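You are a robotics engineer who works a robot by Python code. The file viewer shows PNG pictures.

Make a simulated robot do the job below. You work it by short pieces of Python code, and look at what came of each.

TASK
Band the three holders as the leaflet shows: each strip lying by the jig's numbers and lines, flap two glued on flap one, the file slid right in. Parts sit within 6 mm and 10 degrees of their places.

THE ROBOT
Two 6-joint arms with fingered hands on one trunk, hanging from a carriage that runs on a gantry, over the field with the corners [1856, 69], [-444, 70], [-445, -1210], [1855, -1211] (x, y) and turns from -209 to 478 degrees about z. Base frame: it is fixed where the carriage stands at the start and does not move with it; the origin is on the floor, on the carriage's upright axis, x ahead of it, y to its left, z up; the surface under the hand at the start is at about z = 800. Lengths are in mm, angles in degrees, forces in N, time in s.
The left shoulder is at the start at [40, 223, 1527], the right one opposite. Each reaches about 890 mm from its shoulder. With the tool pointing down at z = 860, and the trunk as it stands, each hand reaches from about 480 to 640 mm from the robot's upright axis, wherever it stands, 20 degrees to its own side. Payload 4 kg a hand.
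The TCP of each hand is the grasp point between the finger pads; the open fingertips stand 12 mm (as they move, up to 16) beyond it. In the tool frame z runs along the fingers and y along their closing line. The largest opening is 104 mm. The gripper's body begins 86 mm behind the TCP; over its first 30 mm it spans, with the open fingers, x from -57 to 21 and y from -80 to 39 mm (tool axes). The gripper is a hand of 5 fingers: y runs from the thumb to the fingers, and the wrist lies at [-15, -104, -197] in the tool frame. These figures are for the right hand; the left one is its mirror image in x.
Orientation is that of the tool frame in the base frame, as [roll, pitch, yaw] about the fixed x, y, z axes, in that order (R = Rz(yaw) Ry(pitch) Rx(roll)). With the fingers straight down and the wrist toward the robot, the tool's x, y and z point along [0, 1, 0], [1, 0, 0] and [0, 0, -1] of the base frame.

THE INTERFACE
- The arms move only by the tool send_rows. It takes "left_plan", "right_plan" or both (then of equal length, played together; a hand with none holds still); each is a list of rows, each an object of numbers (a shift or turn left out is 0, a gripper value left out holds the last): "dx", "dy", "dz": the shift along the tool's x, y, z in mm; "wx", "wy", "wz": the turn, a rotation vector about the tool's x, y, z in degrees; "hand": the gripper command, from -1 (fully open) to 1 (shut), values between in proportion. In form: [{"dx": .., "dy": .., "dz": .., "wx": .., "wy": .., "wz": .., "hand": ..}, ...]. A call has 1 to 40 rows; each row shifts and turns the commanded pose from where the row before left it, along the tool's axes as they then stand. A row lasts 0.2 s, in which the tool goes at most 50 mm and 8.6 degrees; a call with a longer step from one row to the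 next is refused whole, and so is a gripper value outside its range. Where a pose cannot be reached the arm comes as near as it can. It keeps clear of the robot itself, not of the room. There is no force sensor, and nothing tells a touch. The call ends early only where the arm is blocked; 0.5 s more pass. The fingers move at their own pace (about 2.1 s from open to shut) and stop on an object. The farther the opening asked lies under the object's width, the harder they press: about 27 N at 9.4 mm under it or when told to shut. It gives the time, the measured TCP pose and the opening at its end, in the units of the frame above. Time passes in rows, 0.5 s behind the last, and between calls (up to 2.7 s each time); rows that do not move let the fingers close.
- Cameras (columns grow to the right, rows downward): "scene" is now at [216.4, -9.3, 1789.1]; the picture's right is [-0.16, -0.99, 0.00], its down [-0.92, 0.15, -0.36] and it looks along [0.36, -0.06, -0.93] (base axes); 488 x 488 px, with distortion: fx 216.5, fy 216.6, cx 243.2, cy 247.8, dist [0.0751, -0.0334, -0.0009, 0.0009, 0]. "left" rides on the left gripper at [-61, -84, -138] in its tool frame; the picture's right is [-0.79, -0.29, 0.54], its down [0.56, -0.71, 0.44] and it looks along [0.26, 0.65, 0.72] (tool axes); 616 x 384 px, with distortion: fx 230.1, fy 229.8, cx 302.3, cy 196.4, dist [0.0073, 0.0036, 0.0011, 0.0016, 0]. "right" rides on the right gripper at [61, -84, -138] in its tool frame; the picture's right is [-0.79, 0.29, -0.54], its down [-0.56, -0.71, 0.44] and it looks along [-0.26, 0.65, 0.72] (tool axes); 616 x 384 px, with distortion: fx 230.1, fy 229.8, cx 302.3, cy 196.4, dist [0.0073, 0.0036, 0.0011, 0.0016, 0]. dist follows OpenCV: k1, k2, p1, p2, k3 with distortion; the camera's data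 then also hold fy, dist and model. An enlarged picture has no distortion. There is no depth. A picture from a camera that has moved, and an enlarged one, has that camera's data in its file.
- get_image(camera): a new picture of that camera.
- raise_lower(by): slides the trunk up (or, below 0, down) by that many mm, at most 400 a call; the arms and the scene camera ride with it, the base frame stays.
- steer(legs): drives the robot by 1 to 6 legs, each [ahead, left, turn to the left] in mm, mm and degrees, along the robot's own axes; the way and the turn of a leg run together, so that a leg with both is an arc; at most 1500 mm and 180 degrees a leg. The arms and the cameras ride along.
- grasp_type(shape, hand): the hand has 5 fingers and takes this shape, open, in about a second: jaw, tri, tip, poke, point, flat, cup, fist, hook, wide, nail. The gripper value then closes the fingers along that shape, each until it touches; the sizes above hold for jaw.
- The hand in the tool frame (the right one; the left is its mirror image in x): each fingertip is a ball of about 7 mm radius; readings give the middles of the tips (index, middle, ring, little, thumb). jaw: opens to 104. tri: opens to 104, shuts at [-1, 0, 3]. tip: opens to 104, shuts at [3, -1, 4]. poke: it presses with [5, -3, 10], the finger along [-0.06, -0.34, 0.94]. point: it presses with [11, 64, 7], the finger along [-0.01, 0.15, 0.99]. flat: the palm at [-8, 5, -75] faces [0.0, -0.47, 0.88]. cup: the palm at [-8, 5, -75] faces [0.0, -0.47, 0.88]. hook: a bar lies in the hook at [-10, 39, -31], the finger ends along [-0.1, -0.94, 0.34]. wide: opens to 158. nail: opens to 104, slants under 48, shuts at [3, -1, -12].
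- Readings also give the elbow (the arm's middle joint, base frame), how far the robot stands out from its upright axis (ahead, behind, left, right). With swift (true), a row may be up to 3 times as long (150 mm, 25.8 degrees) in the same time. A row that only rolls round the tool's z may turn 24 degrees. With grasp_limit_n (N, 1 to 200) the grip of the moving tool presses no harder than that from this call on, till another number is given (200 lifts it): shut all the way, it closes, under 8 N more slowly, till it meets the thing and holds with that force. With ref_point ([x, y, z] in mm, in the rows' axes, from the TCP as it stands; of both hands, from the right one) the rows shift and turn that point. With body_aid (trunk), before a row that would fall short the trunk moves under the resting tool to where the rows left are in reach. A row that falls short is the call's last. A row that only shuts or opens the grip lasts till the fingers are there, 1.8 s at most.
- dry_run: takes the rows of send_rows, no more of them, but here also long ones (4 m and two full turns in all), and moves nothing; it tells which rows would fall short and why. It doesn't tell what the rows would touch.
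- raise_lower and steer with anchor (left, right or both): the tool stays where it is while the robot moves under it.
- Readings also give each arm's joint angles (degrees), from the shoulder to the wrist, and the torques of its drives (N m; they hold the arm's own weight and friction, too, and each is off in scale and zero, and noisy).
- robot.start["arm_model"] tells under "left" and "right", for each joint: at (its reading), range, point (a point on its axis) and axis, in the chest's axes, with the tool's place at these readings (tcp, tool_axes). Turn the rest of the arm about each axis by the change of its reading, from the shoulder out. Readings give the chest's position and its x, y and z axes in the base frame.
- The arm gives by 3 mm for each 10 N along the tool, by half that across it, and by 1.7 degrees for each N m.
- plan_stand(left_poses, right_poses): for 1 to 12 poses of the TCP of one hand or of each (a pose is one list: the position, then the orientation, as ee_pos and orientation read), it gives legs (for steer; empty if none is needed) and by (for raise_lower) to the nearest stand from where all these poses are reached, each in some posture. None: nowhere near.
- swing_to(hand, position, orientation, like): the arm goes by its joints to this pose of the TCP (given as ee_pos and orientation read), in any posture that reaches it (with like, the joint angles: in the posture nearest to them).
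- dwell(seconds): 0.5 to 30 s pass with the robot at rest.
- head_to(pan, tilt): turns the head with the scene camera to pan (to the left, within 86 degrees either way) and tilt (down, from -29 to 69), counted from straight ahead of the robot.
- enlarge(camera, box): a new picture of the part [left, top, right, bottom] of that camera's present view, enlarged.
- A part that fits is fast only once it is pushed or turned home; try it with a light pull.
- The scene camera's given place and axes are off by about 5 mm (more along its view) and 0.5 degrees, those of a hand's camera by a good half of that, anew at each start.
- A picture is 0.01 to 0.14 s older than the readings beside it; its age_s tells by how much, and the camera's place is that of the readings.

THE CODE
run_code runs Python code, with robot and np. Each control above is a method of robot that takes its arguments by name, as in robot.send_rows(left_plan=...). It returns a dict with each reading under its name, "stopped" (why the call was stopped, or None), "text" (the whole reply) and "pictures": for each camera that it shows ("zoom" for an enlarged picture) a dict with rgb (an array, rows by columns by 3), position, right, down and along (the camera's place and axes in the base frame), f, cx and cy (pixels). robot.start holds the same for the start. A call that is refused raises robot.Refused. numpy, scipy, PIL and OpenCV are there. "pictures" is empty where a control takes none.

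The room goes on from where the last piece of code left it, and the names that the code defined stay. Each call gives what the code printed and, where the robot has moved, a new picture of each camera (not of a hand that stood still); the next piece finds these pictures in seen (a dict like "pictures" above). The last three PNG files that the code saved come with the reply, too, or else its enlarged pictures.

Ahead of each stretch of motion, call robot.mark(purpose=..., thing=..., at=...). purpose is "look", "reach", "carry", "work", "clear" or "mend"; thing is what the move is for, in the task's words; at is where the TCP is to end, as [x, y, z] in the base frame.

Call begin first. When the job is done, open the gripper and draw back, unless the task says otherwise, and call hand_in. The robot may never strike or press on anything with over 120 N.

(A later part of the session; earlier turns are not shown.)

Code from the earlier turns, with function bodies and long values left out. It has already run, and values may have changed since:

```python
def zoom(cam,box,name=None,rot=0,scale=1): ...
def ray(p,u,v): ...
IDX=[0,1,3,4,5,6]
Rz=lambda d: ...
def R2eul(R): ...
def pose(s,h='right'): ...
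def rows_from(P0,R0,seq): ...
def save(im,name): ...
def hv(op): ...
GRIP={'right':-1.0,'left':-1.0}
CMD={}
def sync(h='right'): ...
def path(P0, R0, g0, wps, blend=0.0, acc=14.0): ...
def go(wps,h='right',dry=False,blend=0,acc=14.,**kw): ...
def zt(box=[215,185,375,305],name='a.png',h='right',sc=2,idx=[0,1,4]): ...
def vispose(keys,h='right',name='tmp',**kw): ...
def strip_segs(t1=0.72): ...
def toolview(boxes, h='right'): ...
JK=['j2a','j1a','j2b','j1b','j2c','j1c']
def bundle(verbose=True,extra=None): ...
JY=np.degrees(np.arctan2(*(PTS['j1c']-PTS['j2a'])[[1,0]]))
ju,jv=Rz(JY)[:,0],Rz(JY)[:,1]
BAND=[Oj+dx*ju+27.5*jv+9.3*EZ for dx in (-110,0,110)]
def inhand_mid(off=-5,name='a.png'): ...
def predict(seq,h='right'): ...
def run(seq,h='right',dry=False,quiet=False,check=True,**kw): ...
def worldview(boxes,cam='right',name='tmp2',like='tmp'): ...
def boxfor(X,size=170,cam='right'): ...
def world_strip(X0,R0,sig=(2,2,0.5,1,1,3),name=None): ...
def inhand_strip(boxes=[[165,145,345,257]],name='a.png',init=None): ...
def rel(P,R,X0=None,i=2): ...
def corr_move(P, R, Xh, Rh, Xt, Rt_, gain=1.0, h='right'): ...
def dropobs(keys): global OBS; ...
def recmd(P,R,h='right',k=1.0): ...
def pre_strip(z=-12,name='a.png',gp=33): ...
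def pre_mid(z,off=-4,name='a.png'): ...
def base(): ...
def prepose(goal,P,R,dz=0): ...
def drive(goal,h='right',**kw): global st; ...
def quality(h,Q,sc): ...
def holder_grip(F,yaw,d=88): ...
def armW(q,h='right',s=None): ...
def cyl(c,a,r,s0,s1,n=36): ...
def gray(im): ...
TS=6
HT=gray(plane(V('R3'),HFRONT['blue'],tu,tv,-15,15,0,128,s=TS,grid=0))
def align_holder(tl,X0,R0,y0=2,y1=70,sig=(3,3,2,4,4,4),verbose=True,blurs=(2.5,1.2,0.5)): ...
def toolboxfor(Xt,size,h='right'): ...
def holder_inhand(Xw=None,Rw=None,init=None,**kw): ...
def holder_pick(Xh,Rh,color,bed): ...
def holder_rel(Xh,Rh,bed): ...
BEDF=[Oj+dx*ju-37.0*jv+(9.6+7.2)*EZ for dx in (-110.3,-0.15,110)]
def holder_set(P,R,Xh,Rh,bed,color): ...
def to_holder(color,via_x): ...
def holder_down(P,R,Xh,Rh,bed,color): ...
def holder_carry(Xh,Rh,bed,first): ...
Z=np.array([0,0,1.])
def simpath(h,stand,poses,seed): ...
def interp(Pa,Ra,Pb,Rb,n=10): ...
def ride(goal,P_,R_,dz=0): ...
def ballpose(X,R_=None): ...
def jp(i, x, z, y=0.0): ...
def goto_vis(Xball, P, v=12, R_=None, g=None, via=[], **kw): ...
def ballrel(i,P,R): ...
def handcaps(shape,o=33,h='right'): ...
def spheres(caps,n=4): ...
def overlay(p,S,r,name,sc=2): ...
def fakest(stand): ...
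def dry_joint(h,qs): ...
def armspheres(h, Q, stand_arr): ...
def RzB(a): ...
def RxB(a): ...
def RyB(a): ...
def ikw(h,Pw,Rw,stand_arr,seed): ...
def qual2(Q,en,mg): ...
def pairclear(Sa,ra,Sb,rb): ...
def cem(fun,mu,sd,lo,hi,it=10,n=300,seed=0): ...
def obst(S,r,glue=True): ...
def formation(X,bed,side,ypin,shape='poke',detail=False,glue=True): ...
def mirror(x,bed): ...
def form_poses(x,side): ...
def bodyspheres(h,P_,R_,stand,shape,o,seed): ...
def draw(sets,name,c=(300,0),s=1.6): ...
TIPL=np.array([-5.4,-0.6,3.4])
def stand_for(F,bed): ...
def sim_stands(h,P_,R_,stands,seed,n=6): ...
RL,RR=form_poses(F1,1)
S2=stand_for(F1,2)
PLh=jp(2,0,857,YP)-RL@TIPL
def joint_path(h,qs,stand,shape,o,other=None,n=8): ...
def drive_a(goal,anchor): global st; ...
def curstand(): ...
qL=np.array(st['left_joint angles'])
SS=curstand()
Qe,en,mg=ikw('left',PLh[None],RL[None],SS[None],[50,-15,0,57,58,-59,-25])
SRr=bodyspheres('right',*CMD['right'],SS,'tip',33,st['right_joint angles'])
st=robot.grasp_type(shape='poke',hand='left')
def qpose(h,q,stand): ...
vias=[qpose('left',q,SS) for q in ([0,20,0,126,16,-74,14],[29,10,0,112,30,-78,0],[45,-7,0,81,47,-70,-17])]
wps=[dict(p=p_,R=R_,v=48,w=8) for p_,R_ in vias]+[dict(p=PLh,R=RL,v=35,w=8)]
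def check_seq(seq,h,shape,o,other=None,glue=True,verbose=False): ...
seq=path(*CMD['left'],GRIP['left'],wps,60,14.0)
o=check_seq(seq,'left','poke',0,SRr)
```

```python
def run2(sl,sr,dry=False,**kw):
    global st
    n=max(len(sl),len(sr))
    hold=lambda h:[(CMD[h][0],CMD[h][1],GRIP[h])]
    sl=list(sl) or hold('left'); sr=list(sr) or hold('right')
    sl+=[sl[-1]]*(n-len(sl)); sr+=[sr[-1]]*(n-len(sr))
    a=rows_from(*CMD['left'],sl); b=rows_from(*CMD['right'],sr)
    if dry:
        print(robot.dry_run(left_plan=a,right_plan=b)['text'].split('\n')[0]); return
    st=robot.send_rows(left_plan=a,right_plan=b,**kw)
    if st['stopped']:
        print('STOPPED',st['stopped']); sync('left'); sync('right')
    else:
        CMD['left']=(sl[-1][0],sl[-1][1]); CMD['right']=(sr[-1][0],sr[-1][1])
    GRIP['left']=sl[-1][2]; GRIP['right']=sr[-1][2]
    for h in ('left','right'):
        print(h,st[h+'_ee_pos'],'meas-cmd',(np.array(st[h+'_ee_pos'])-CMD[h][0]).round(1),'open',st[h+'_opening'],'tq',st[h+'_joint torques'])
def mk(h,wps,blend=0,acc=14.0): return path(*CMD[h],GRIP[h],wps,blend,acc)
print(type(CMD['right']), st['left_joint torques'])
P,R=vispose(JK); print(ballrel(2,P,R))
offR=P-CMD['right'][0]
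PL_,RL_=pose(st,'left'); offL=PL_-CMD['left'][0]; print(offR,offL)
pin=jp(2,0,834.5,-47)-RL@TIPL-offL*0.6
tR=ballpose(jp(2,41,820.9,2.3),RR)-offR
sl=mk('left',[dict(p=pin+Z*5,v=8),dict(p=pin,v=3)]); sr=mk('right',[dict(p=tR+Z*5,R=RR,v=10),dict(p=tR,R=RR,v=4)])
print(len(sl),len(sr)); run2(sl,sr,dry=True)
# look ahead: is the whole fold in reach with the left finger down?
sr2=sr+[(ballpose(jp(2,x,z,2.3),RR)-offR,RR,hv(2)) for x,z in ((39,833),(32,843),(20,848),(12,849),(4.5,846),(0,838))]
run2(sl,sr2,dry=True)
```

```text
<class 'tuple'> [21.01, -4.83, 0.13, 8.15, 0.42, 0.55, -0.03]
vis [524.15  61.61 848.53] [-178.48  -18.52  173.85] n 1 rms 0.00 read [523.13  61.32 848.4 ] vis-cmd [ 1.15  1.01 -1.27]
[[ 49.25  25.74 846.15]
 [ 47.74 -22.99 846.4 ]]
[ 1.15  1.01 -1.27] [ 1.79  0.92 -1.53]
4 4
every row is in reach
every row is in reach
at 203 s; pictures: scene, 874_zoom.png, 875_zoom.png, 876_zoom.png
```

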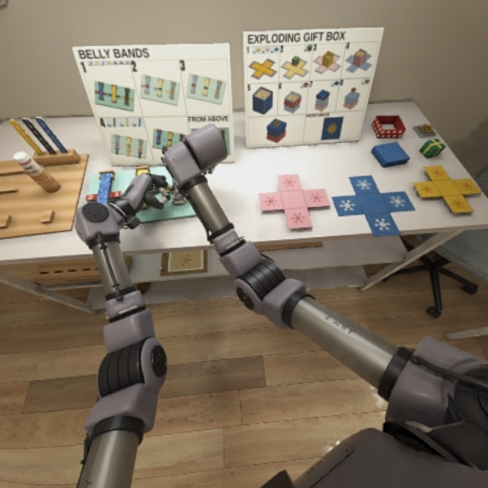

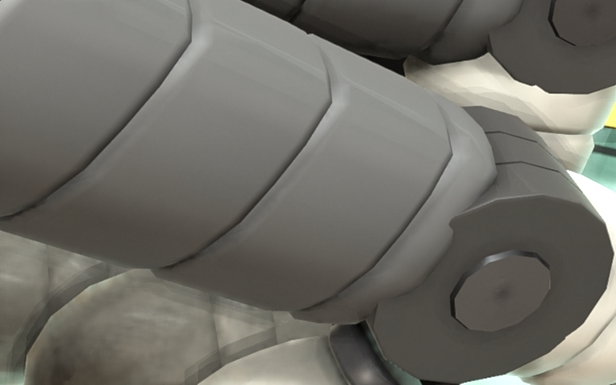

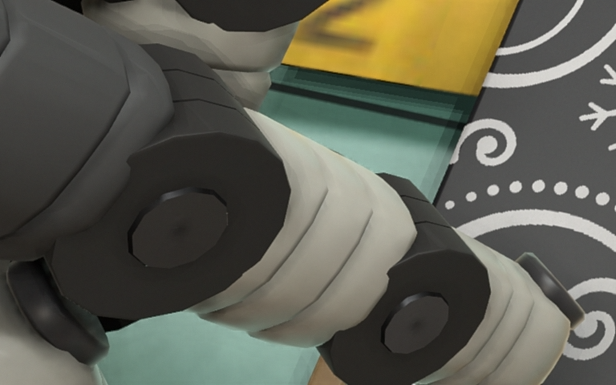

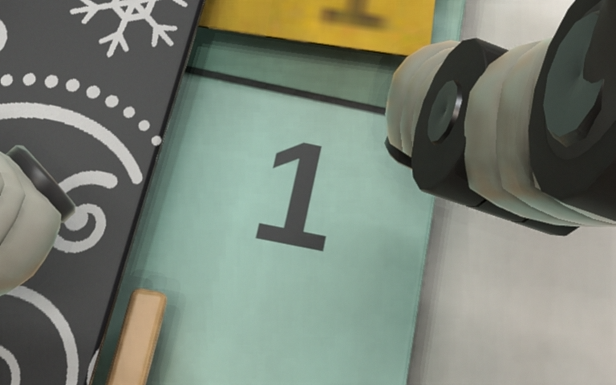

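```python
robot.mark(purpose='work',thing='flap one of the yellow strip',at=[float(v) for v in tR.round()])
run2(sl,sr)
P,R=vispose(JK); print(ballrel(2,P,R), st['left_fingertips'][0])
def hcheck(bed,y0=25,y1=100,quiet=False):
    P_,R_=P,R
    Xw=BEDF[bed]+np.array([0,0,0.]); Rw=Rz(JY)
    tl=toolview([toolboxfor(R_.T@(Xw+jv*y-P_),130) if False else boxfor(Xw+jv*y,130) for y in (45,95)])
    X,Rr,*rest=align_holder(tl,R_.T@(Xw-P_),R_.T@Rw,y0=y0,y1=y1,blurs=(4,2,1,0.5),verbose=False)
    Xw2=P_+R_@X; Rw2=R_@Rr
    print('holder front',(Rz(-JY)@(Xw2-BEDF[bed])).round(2),'eul',R2eul(Rz(-JY)@Rw2).round(2),rest)
try: hcheck(2)
except Exception as e:
    import traceback; traceback.print_exc()
zt(box=[150,150,390,330],name='a.png')
zoom('left',[260,190,400,320],'b.png',scale=2)
```

```text
left [467.6, 10.0, 835.4] meas-cmd [-0.7  0.4  0.5] open 0.0 tq [21.37, -4.27, -0.08, 8.28, 0.57, 0.49, -0.06]
right [515.0, 60.0, 825.3] meas-cmd [-0.1 -1.   0.9] open 33.8 tq [18.48, -2.85, 0.16, 5.96, -0.95, 0.67, 0.19]
Traceback (most recent call last):
  File "code135", line 3, in <module>
    P,R=vispose(JK); print(ballrel(2,P,R), st['left_fingertips'][0])
        ~~~~~~~^^^^
  File "code30", line 14, in vispose
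    tl=quickview(name,keys,h); x,n,e=locate(name,keys,**kw); P,R=toolpose(tl[0],h); o=V(name)[0]['position']
                                     ~~~~~~^^^^^^^^^^^^^^^^
  File "code28", line 18, in locate
    s=least_squares(res,np.zeros(6),loss='soft_l1',f_scale=2); return s.x,len(ob),float(np.sqrt(np.mean(res(s.x)[:-6]**2))*0.1)
  File "code28", line 17, in res
    d=Rot.from_rotvec(np.radians(x[3:])).apply(D); return np.r_[np.cross(X-o-x[:3],d).ravel()/0.1,x[:3]/3,x[3:]/rot]
ValueError: Expected input of shape (3,) or (P, 3), got (0,).
at 204 s; pictures: scene, right, left, 882_zoom.png, 883_zoom.png, 884_zoom.png
```

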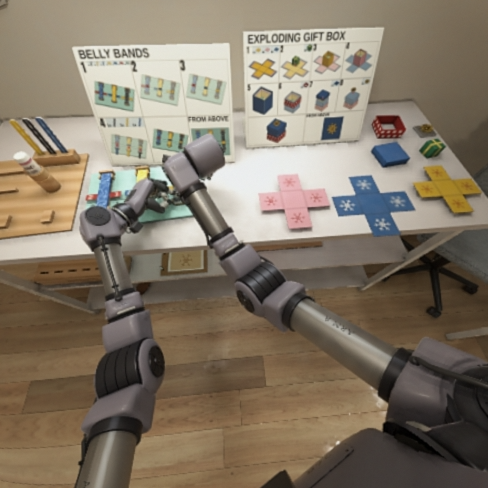

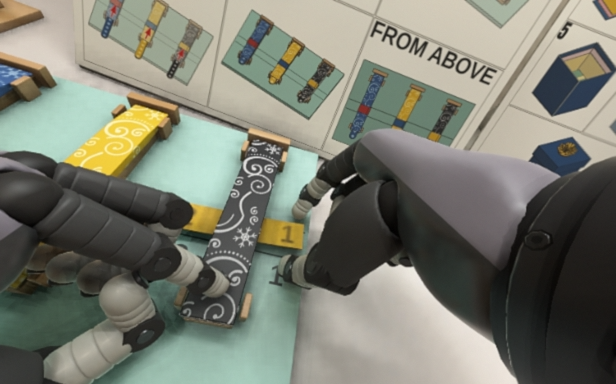

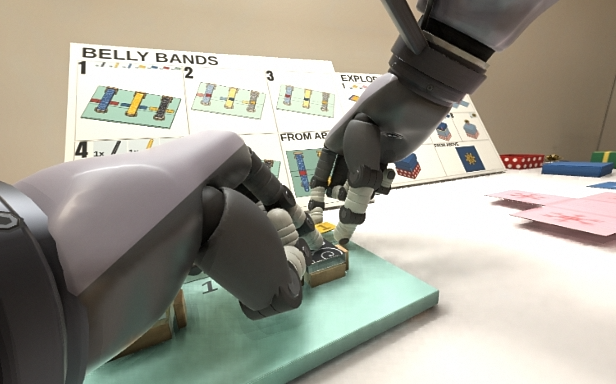

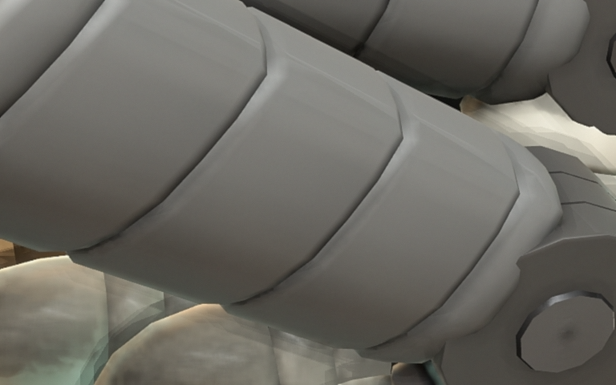

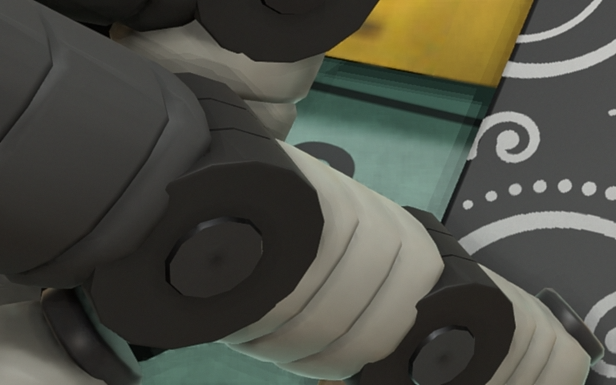

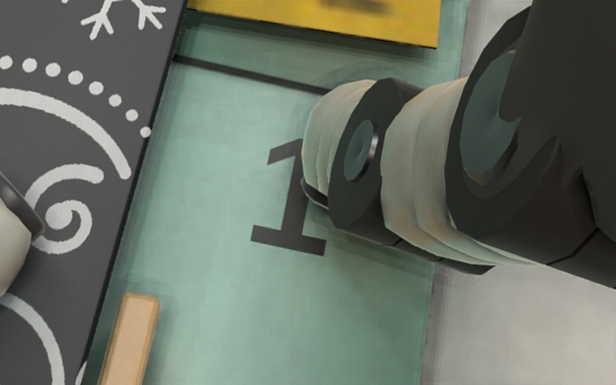

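```python
def hmeas(bed,h='right',y0=28,y1=100,ys=(45,90),size=120,init=None):
    P_,R_=pose(st,h)
    Xw=BEDF[bed].copy(); Rw=Rz(JY)
    tl=toolview([boxfor(Xw+jv*y,size,h) for y in ys],h)
    out=align_holder(tl,R_.T@(Xw-P_),R_.T@Rw,y0=y0,y1=y1,blurs=(4,2,1,0.5),verbose=True)
    X,Rr=out[0],out[1]
    Xw2=P_+R_@X; Rw2=R_@Rr
    e=R2eul(Rz(-JY)@Rw2)
    T=np.array(st[h+'_fingertips'])
    mid=X+Rr@np.array([0,64.5,0])     # top of the holder over the strip, tool frame
    b=[(Rz(-JY)@R_@(T[k]-mid))+np.array([0,0,829.9]) for k in (0,4)]
    print(' holder by reading: front',(Rz(-JY)@(Xw2-BEDF[bed])).round(1),'eul',np.round(e,2),'| balls rel. holder',np.round(b,1).tolist())
    return X,Rr,np.array(b)
P,R=pose(st,'right'); print(ballrel(2,P,R), st['left_fingertips'][0])
hm=hmeas(2)
zt(box=[150,150,390,330],name='a.png')
zoom('left',[260,190,400,320],'b.png',scale=2)
```

```text
[[ 39.75  24.94 822.69]
 [ 38.7  -23.8  823.41]] [-5.1, -0.6, 3.0]
holder [ 32.03 -73.22   8.35] [178.34  18.32 169.26] ncc 0.78
 holder by reading: front [-1.7 -1.   0.3] eul [-0.23  0.24 -0.38] | balls rel. holder [[41.1, 25.9, 822.8], [40.0, -22.8, 823.5]]
at 204 s; pictures: a.png, b.png
```

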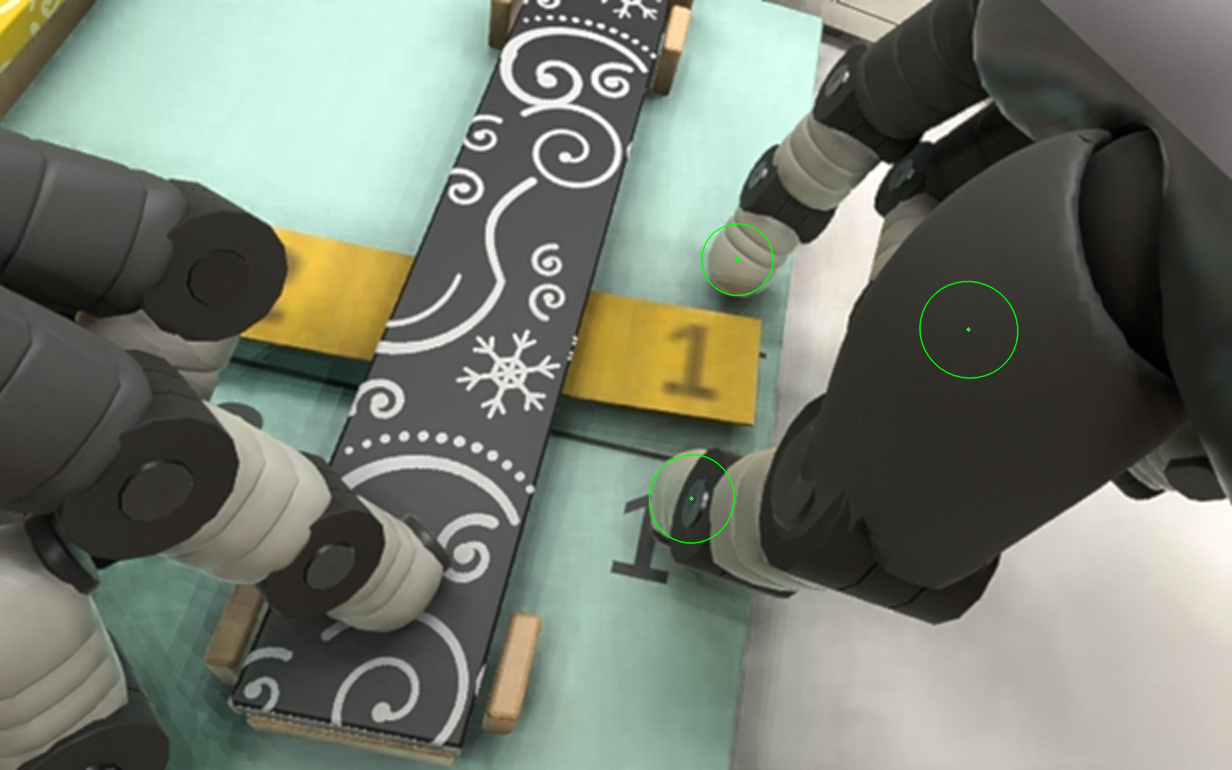

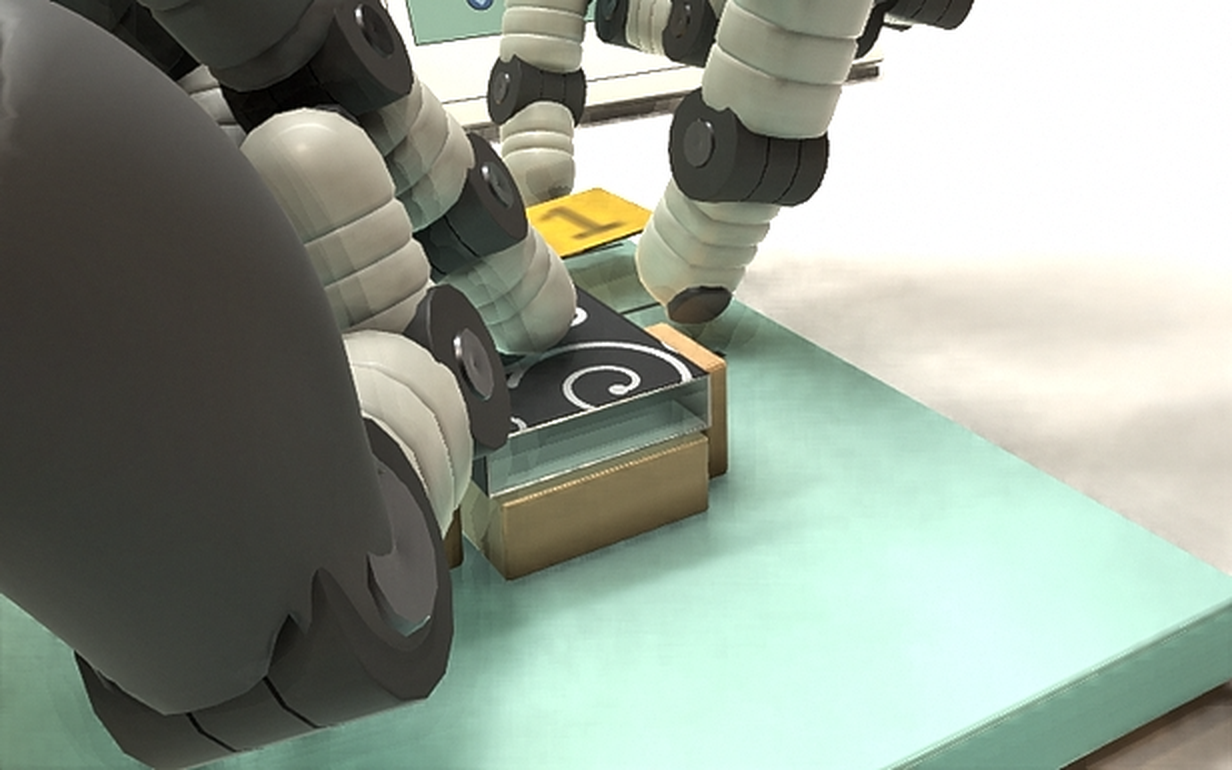

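```python
sl=mk('left',[dict(p=CMD['left'][0]-Z*3.5,v=3)]); sr=mk('right',[dict(p=CMD['right'][0]-Z*2.8+jv*0.9+ju*0.3,v=3)])
run2(sl,sr)
print(st['left_fingertips'][0])
hm=hmeas(2)
zoom('left',[260,190,400,320],'b.png',scale=2)
```

```text
left [466.9, 9.2, 832.5] meas-cmd [-1.4 -0.4  1.1] open 0.0 tq [18.68, -3.3, 0.18, 5.35, -0.15, 0.23, -0.26]
right [515.4, 61.4, 822.8] meas-cmd [ 0.  -0.5  1.2] open 34.4 tq [17.71, -2.82, 0.23, 4.58, -0.74, 0.61, 0.17]
[-5.1, -0.6, 3.0]
holder [ 32.86 -74.08   6.62] [179.18  18.45 169.62] ncc 0.77
 holder by reading: front [-1.6 -0.4 -0.2] eul [ 0.5   0.12 -0.72] | balls rel. holder [[41.1, 26.7, 820.0], [40.0, -22.1, 820.7]]
at 205 s; pictures: scene, b.png
```

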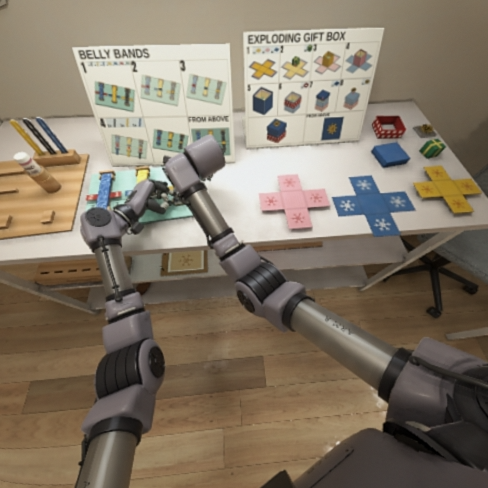

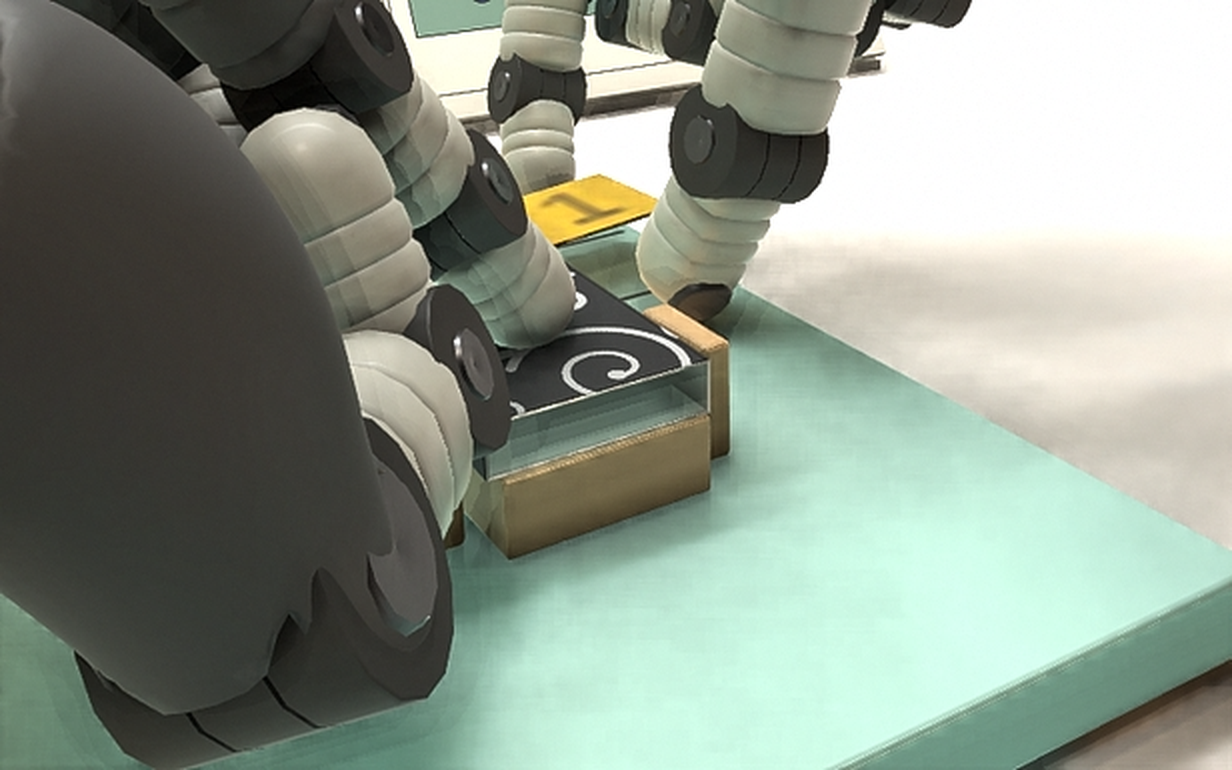

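```python
def fz(h,t0,t1=None):
    t1=np.array(st[h+'_joint torques'] if t1 is None else t1); t0=np.array(t0)
    w=armW(np.array(st[h+'_joint angles']),h)
    tip=pose(st,h)[0]
    J=np.array([np.cross(w[3][i],tip-w[2][i])[2]/1000 for i in range(7)])
    return J.round(3),(-(t1-t0)/np.where(np.abs(J)>0.03,J,np.nan)).round(1)
tq0L=[21.37,-4.27,-0.08,8.28,0.57,0.49,-0.06]
print(fz('left',tq0L))
sl=mk('left',[dict(p=CMD['left'][0]-Z*1.2,v=3)])
Pc,Rc=CMD['right']
run2(sl,[(Pc+Z*0.2,Rc,hv(26)),(Pc+Z*0.2,Rc,hv(14))],grasp_limit_n=1.5)
print(fz('left',tq0L), st['right_fingertips'])
hm=hmeas(2)
zt(box=[190,160,370,300],name='a.png')
zoom('left',[280,190,380,270],'b.png',scale=2)
```

```text
(array([ 0.67, -0.21,  0.  ,  0.43,  0.16,  0.09,  0.03]), array([4. , 4.7, nan, 6.9, 4.6, 2.9, 6.5]))
left [466.9, 9.6, 832.4] meas-cmd [-1.4 -0.   2.2] open 0.0 tq [19.06, -3.88, 0.16, 5.65, -0.16, 0.17, -0.24]
right [515.2, 61.4, 822.8] meas-cmd [-0.2 -0.5  1. ] open 19.2 tq [16.62, -3.29, -0.03, 4.76, -0.93, 0.49, 0.11]
(array([ 0.67, -0.21,  0.  ,  0.43,  0.16,  0.09,  0.03]), array([3.5, 1.9, nan, 6.2, 4.6, 3.5, 5.8])) [[6.4, 13.8, 4.5], [-10.3, -3.2, -49.4], [-26.3, -6.5, -56.6], [-41.7, -10.3, -63.6], [0.2, -17.4, 3.1]]
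holder [ 32.23 -73.22   9.22] [-179.13   19.26  170.09] ncc 0.64
 holder by reading: front [-1.9  0.4 -2.9] eul [ 2.04 -0.68 -1.19] | balls rel. holder [[40.2, 16.2, 820.9], [40.7, -15.7, 821.3]]
at 206 s; pictures: scene, right, a.png, b.png
```

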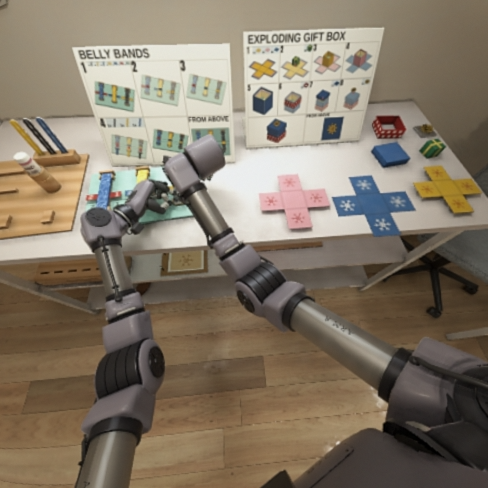

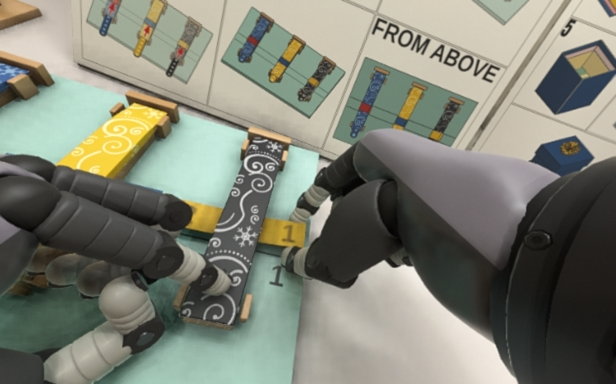

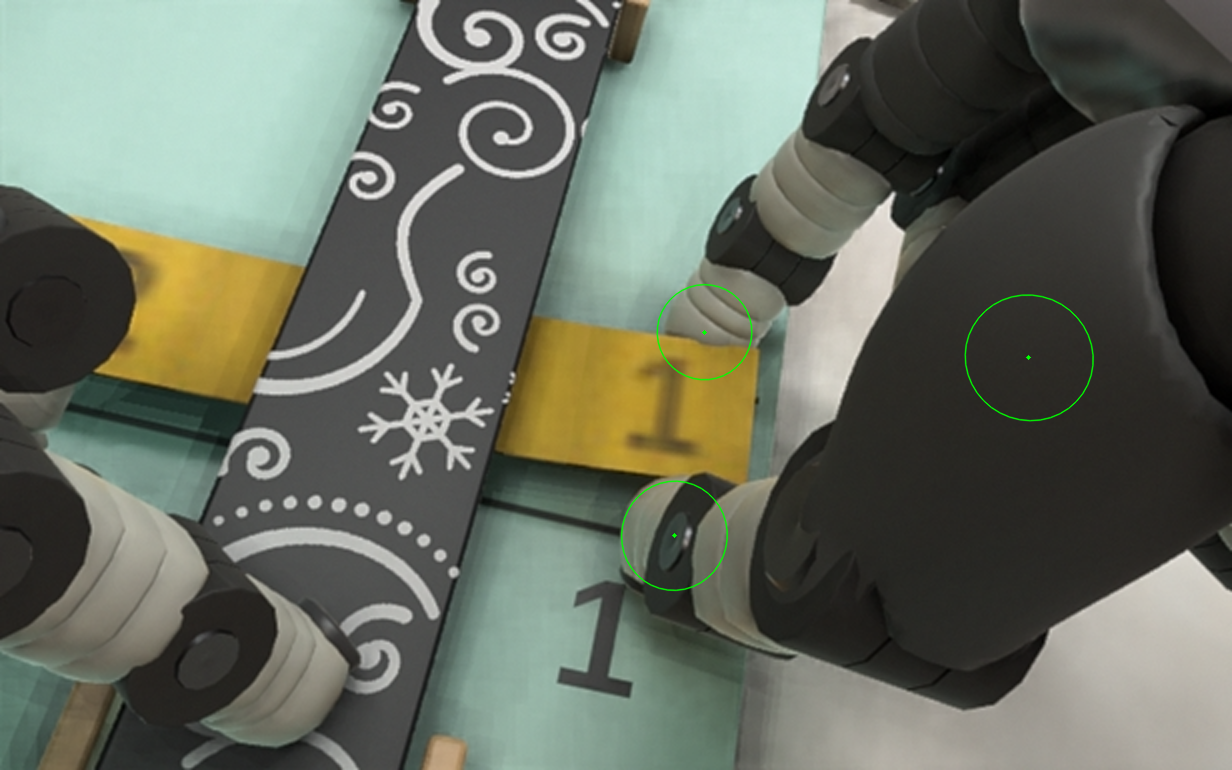

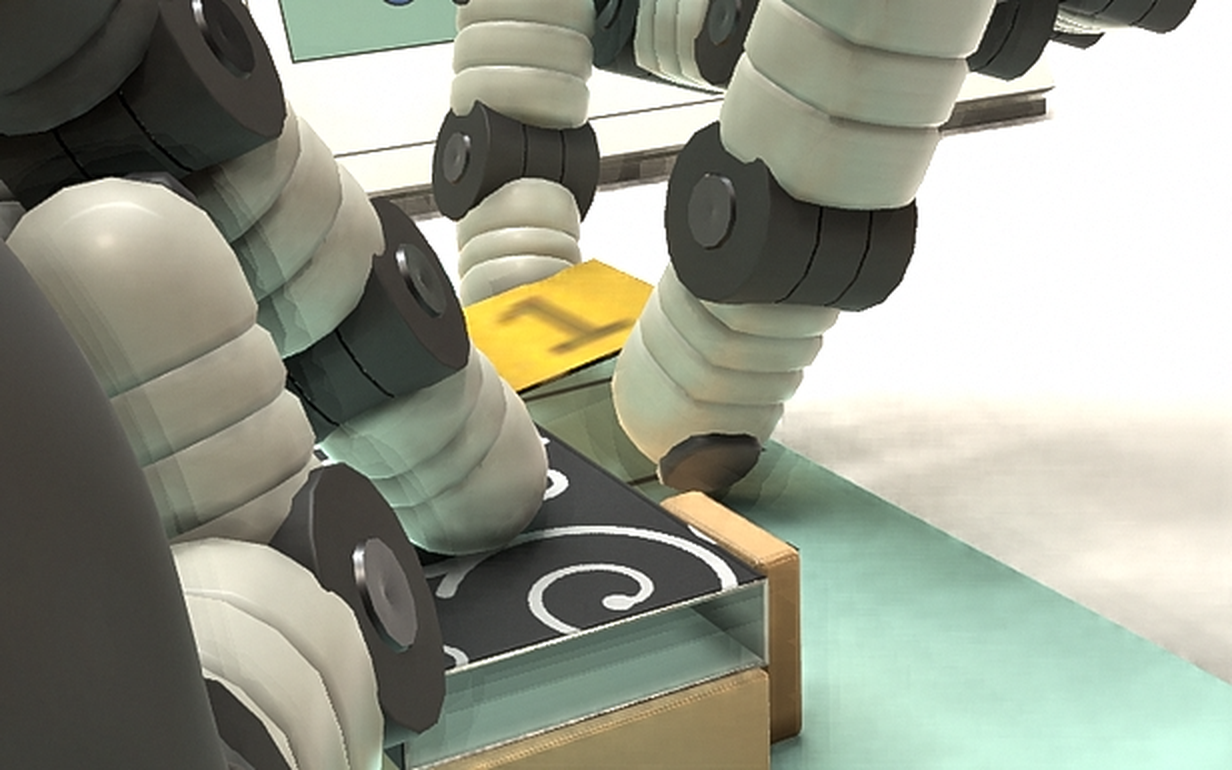

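```python
zoom('right',[225,110,315,175],'a.png',scale=1.6)
zoom('right',[235,205,325,262],'b.png',scale=1.6)
hm=hmeas(2,y0=30,y1=70,ys=(45,70),size=100)
print(HT.shape, TS)
```

```text
holder [ 31.95 -73.27   8.6 ] [-179.66   18.1   169.62] ncc 0.97
 holder by reading: front [-1.4  0.3 -2.4] eul [ 1.66  0.47 -0.72] | balls rel. holder [[40.2, 16.3, 820.8], [40.7, -15.6, 821.2]]
(768, 180) 6
at 206 s; pictures: a.png, b.png
```

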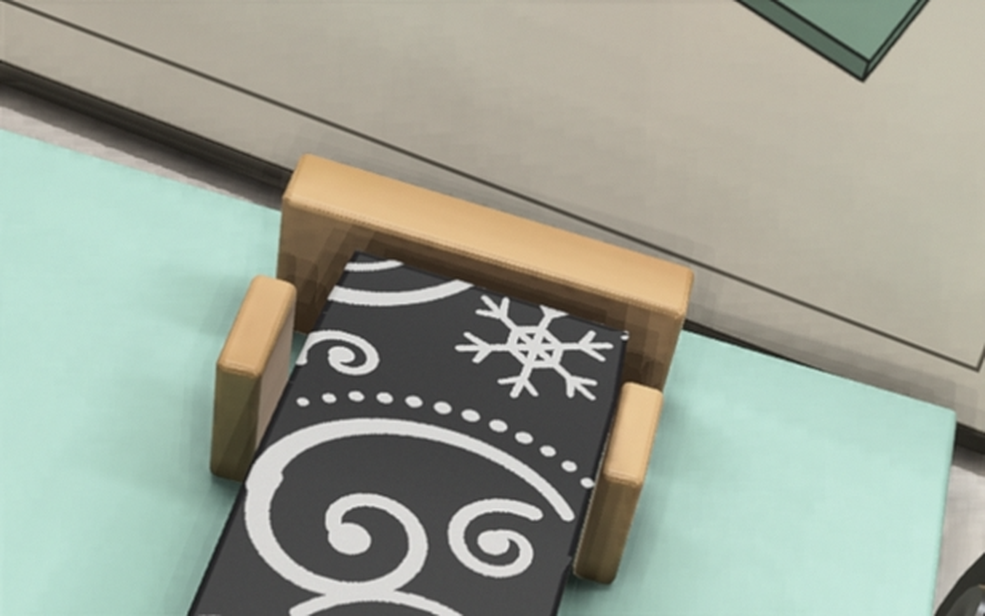

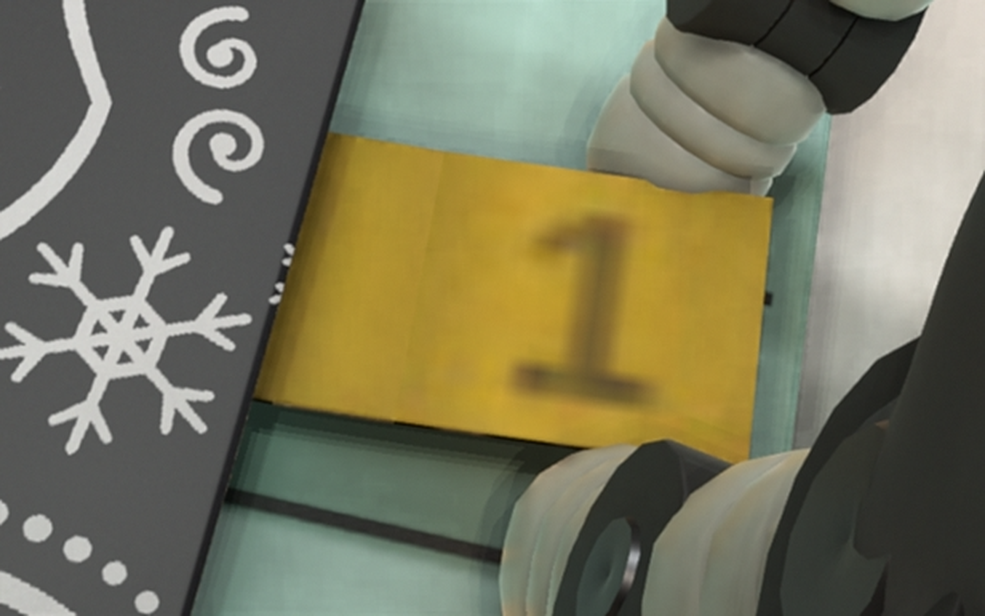

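```python
def stripframe(i,X): 
    d=np.array(X)-BAND[i]; return np.array([d@ju,d@jv,X[2]])
def ony(p,u,v,i,y):
    o=np.array(p['position']); d=np.array(ray(p,u,v)[1] if isinstance(ray(p,u,v),tuple) else ray(p,u,v))
    t=(y-(o-BAND[i])@jv)/(d@jv); return stripframe(i,o+t*d)
tl=toolview([[235,205,325,262]]); p=tl[0]
print(p.keys(), p['position'], ray(p,10,10))
def toworld(p,P_,R_):
    q=dict(p); q['position']=P_+R_@np.array(p['position'])
    for k in ('right','down','along'): q[k]=R_@np.array(p[k])
    return q
P,R=pose(st,'right')
Pw=P+ju*1.2+jv*0.3   # holder-based offset
pw=toworld(p,Pw,R)
for (u,v,y) in ((772,197,13.3),(455,152,12.2),(358,137,11.7),(275,402,-9.3),(400,425,-8.8),(580,448,-8.1)):
    print(ony(pw,u/1.6,v/1.6,2,y))
```

```text
dict_keys(['position', 'right', 'down', 'along', 'f', 'cx', 'cy', 'age_s', 'rgb']) [  62.05  -91.87 -141.35] (array([  62.05,  -91.87, -141.35]), array([-0.06,  0.51,  0.86]))
[ 48.39  13.3  824.96]
[ 25.18  12.2  822.09]
[ 18.12  11.7  821.68]
[ 17.19  -9.3  820.78]
[ 25.77  -8.8  820.63]
[ 38.05  -8.1  822.09]
at 206 s; pictures: 913_zoom.png
```

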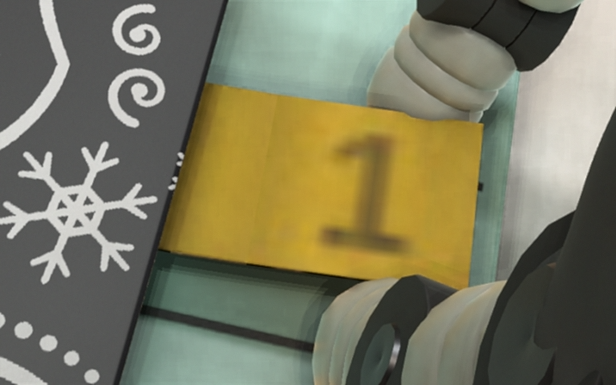

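```python
B0=np.array([40.5,821.0]); C0=CMD['right'][0].copy()
def arcseq(pts,h,side,g=None):
    return [(C0+ju*side*(x-B0[0])+Z*(z-B0[1]),CMD[h][1],GRIP[h] if g is None else g) for x,z in pts]
run2([],arcseq([(40.5,823),(40.3,826),(39.5,829),(38.3,832.2),(36.7,835),(34.7,837.7)],'right',1))
print(fz('left',tq0L)[1], st['right_fingertips'])
hm=hmeas(2,y0=30,y1=70,ys=(45,70),size=100)
zt(box=[190,160,370,300],name='a.png')
zoom('left',[280,190,380,270],'b.png',scale=2)
```

```text
left [466.4, 10.4, 833.7] meas-cmd [-1.9  0.8  3.5] open 0.0 tq [17.4, -2.9, -0.02, 5.79, -0.34, -0.16, -0.25]
right [510.4, 63.2, 838.3] meas-cmd [ 0.8  1.9 -0.2] open 17.0 tq [18.73, -3.13, 0.23, 5.76, -0.87, 0.66, 0.16]
[6.  6.7 nan 5.8 5.7 7.2 6.2] [[7.1, 11.6, 3.9], [-10.5, -3.0, -49.9], [-25.3, -7.3, -58.1], [-41.7, -10.3, -63.6], [0.6, -17.0, 2.0]]
holder [ 22.01 -74.62  19.24] [179.21  18.57 169.32] ncc 0.96
 holder by reading: front [-0.5 -0.3 -0.2] eul [ 0.72 -0.02 -0.47] | balls rel. holder [[34.1, 17.0, 836.0], [35.5, -12.3, 836.7]]
at 208 s; pictures: scene, right, a.png, b.png
```

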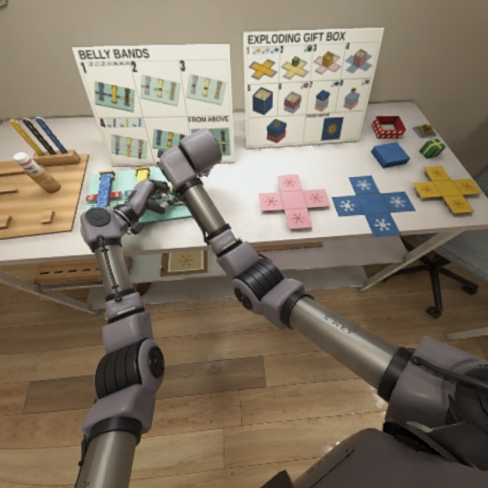

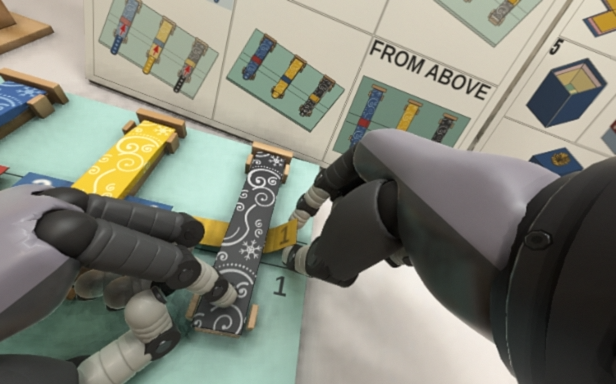

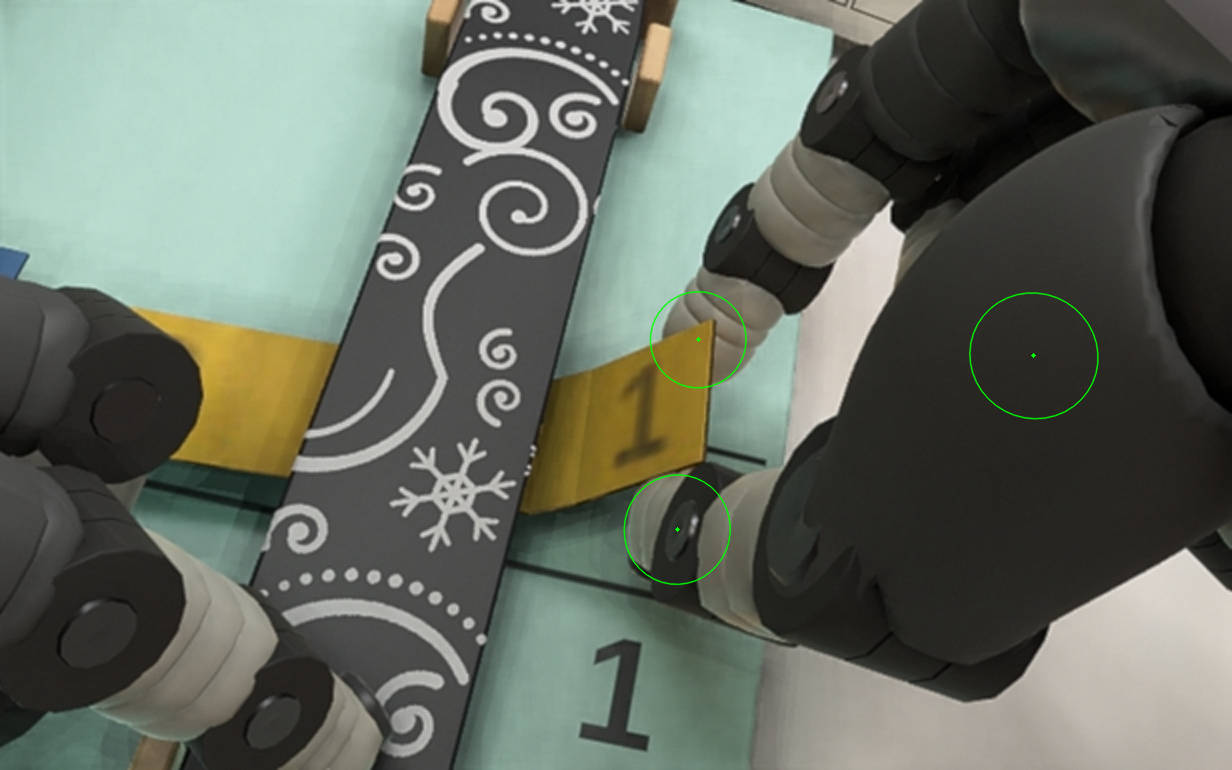

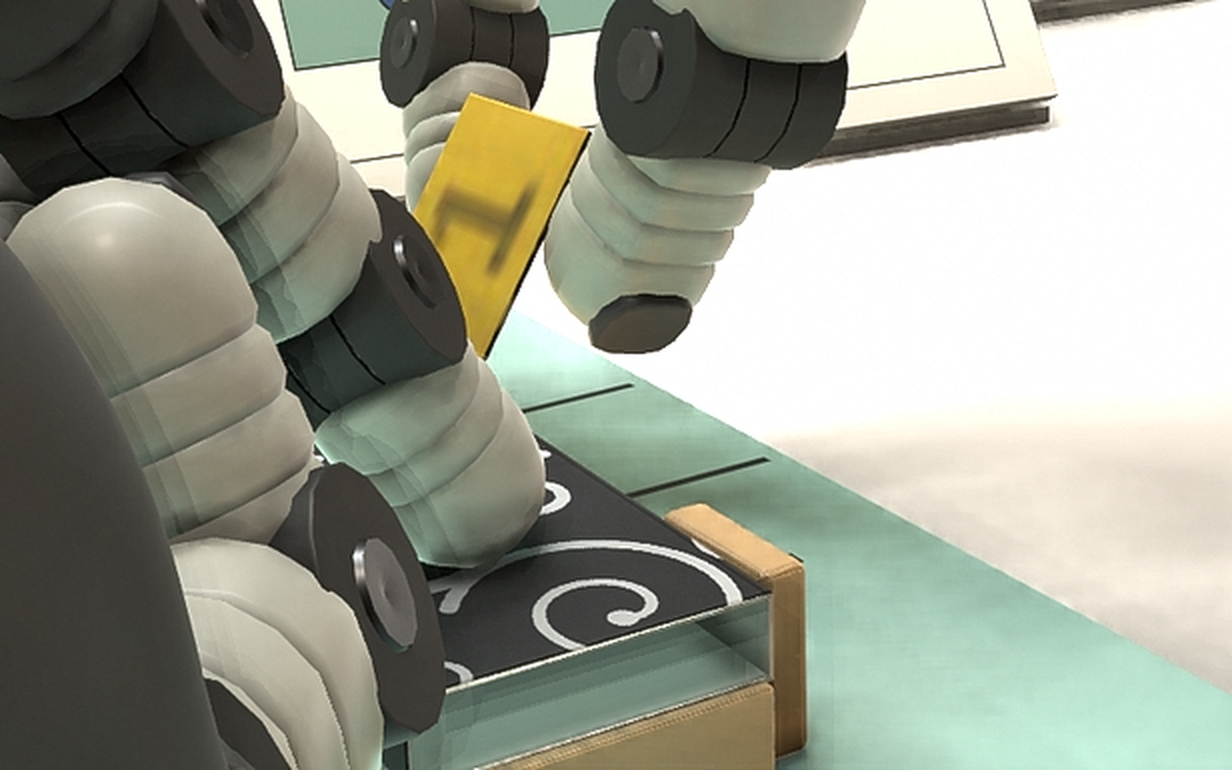

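```python
run2([],arcseq([(34,839),(33,840),(31,841),(28,841.5),(24.5,841.5),(20.5,843),(16,844),(12,844)],'right',1,hv(2)),grasp_limit_n=2.5)
print(fz('left',tq0L)[1], st['right_fingertips'])
hm=hmeas(2,y0=30,y1=70,ys=(45,70),size=100)
zt(box=[190,160,370,300],name='a.png')
zoom('left',[260,170,380,270],'b.png',scale=2)
```

```text
left [467.2, 10.9, 835.1] meas-cmd [-1.1  1.3  4.9] open 0.0 tq [15.4, -1.88, -0.03, 4.55, -0.87, -0.27, -0.31]
right [486.7, 59.6, 844.3] meas-cmd [-0.3  0.4 -0.5] open 0.0 tq [18.53, -4.42, 0.45, 5.64, -1.02, 0.65, 0.15]
[ 9.  11.6  nan  8.7  9.   8.3  7.9] [[5.5, 3.3, 4.3], [-10.0, -2.5, -51.7], [-26.5, -6.8, -59.2], [-42.1, -8.8, -65.0], [-1.0, -6.0, 3.0]]
holder [ -8.68 -55.69   2.41] [162.08  12.29 153.07] ncc 0.22
 holder by reading: front [13.  10.8 11.3] eul [-11.33   5.12  15.61] | balls rel. holder [[15.2, 0.0, 843.3], [19.9, -10.4, 842.8]]
at 211 s; pictures: scene, right, a.png, b.png
```

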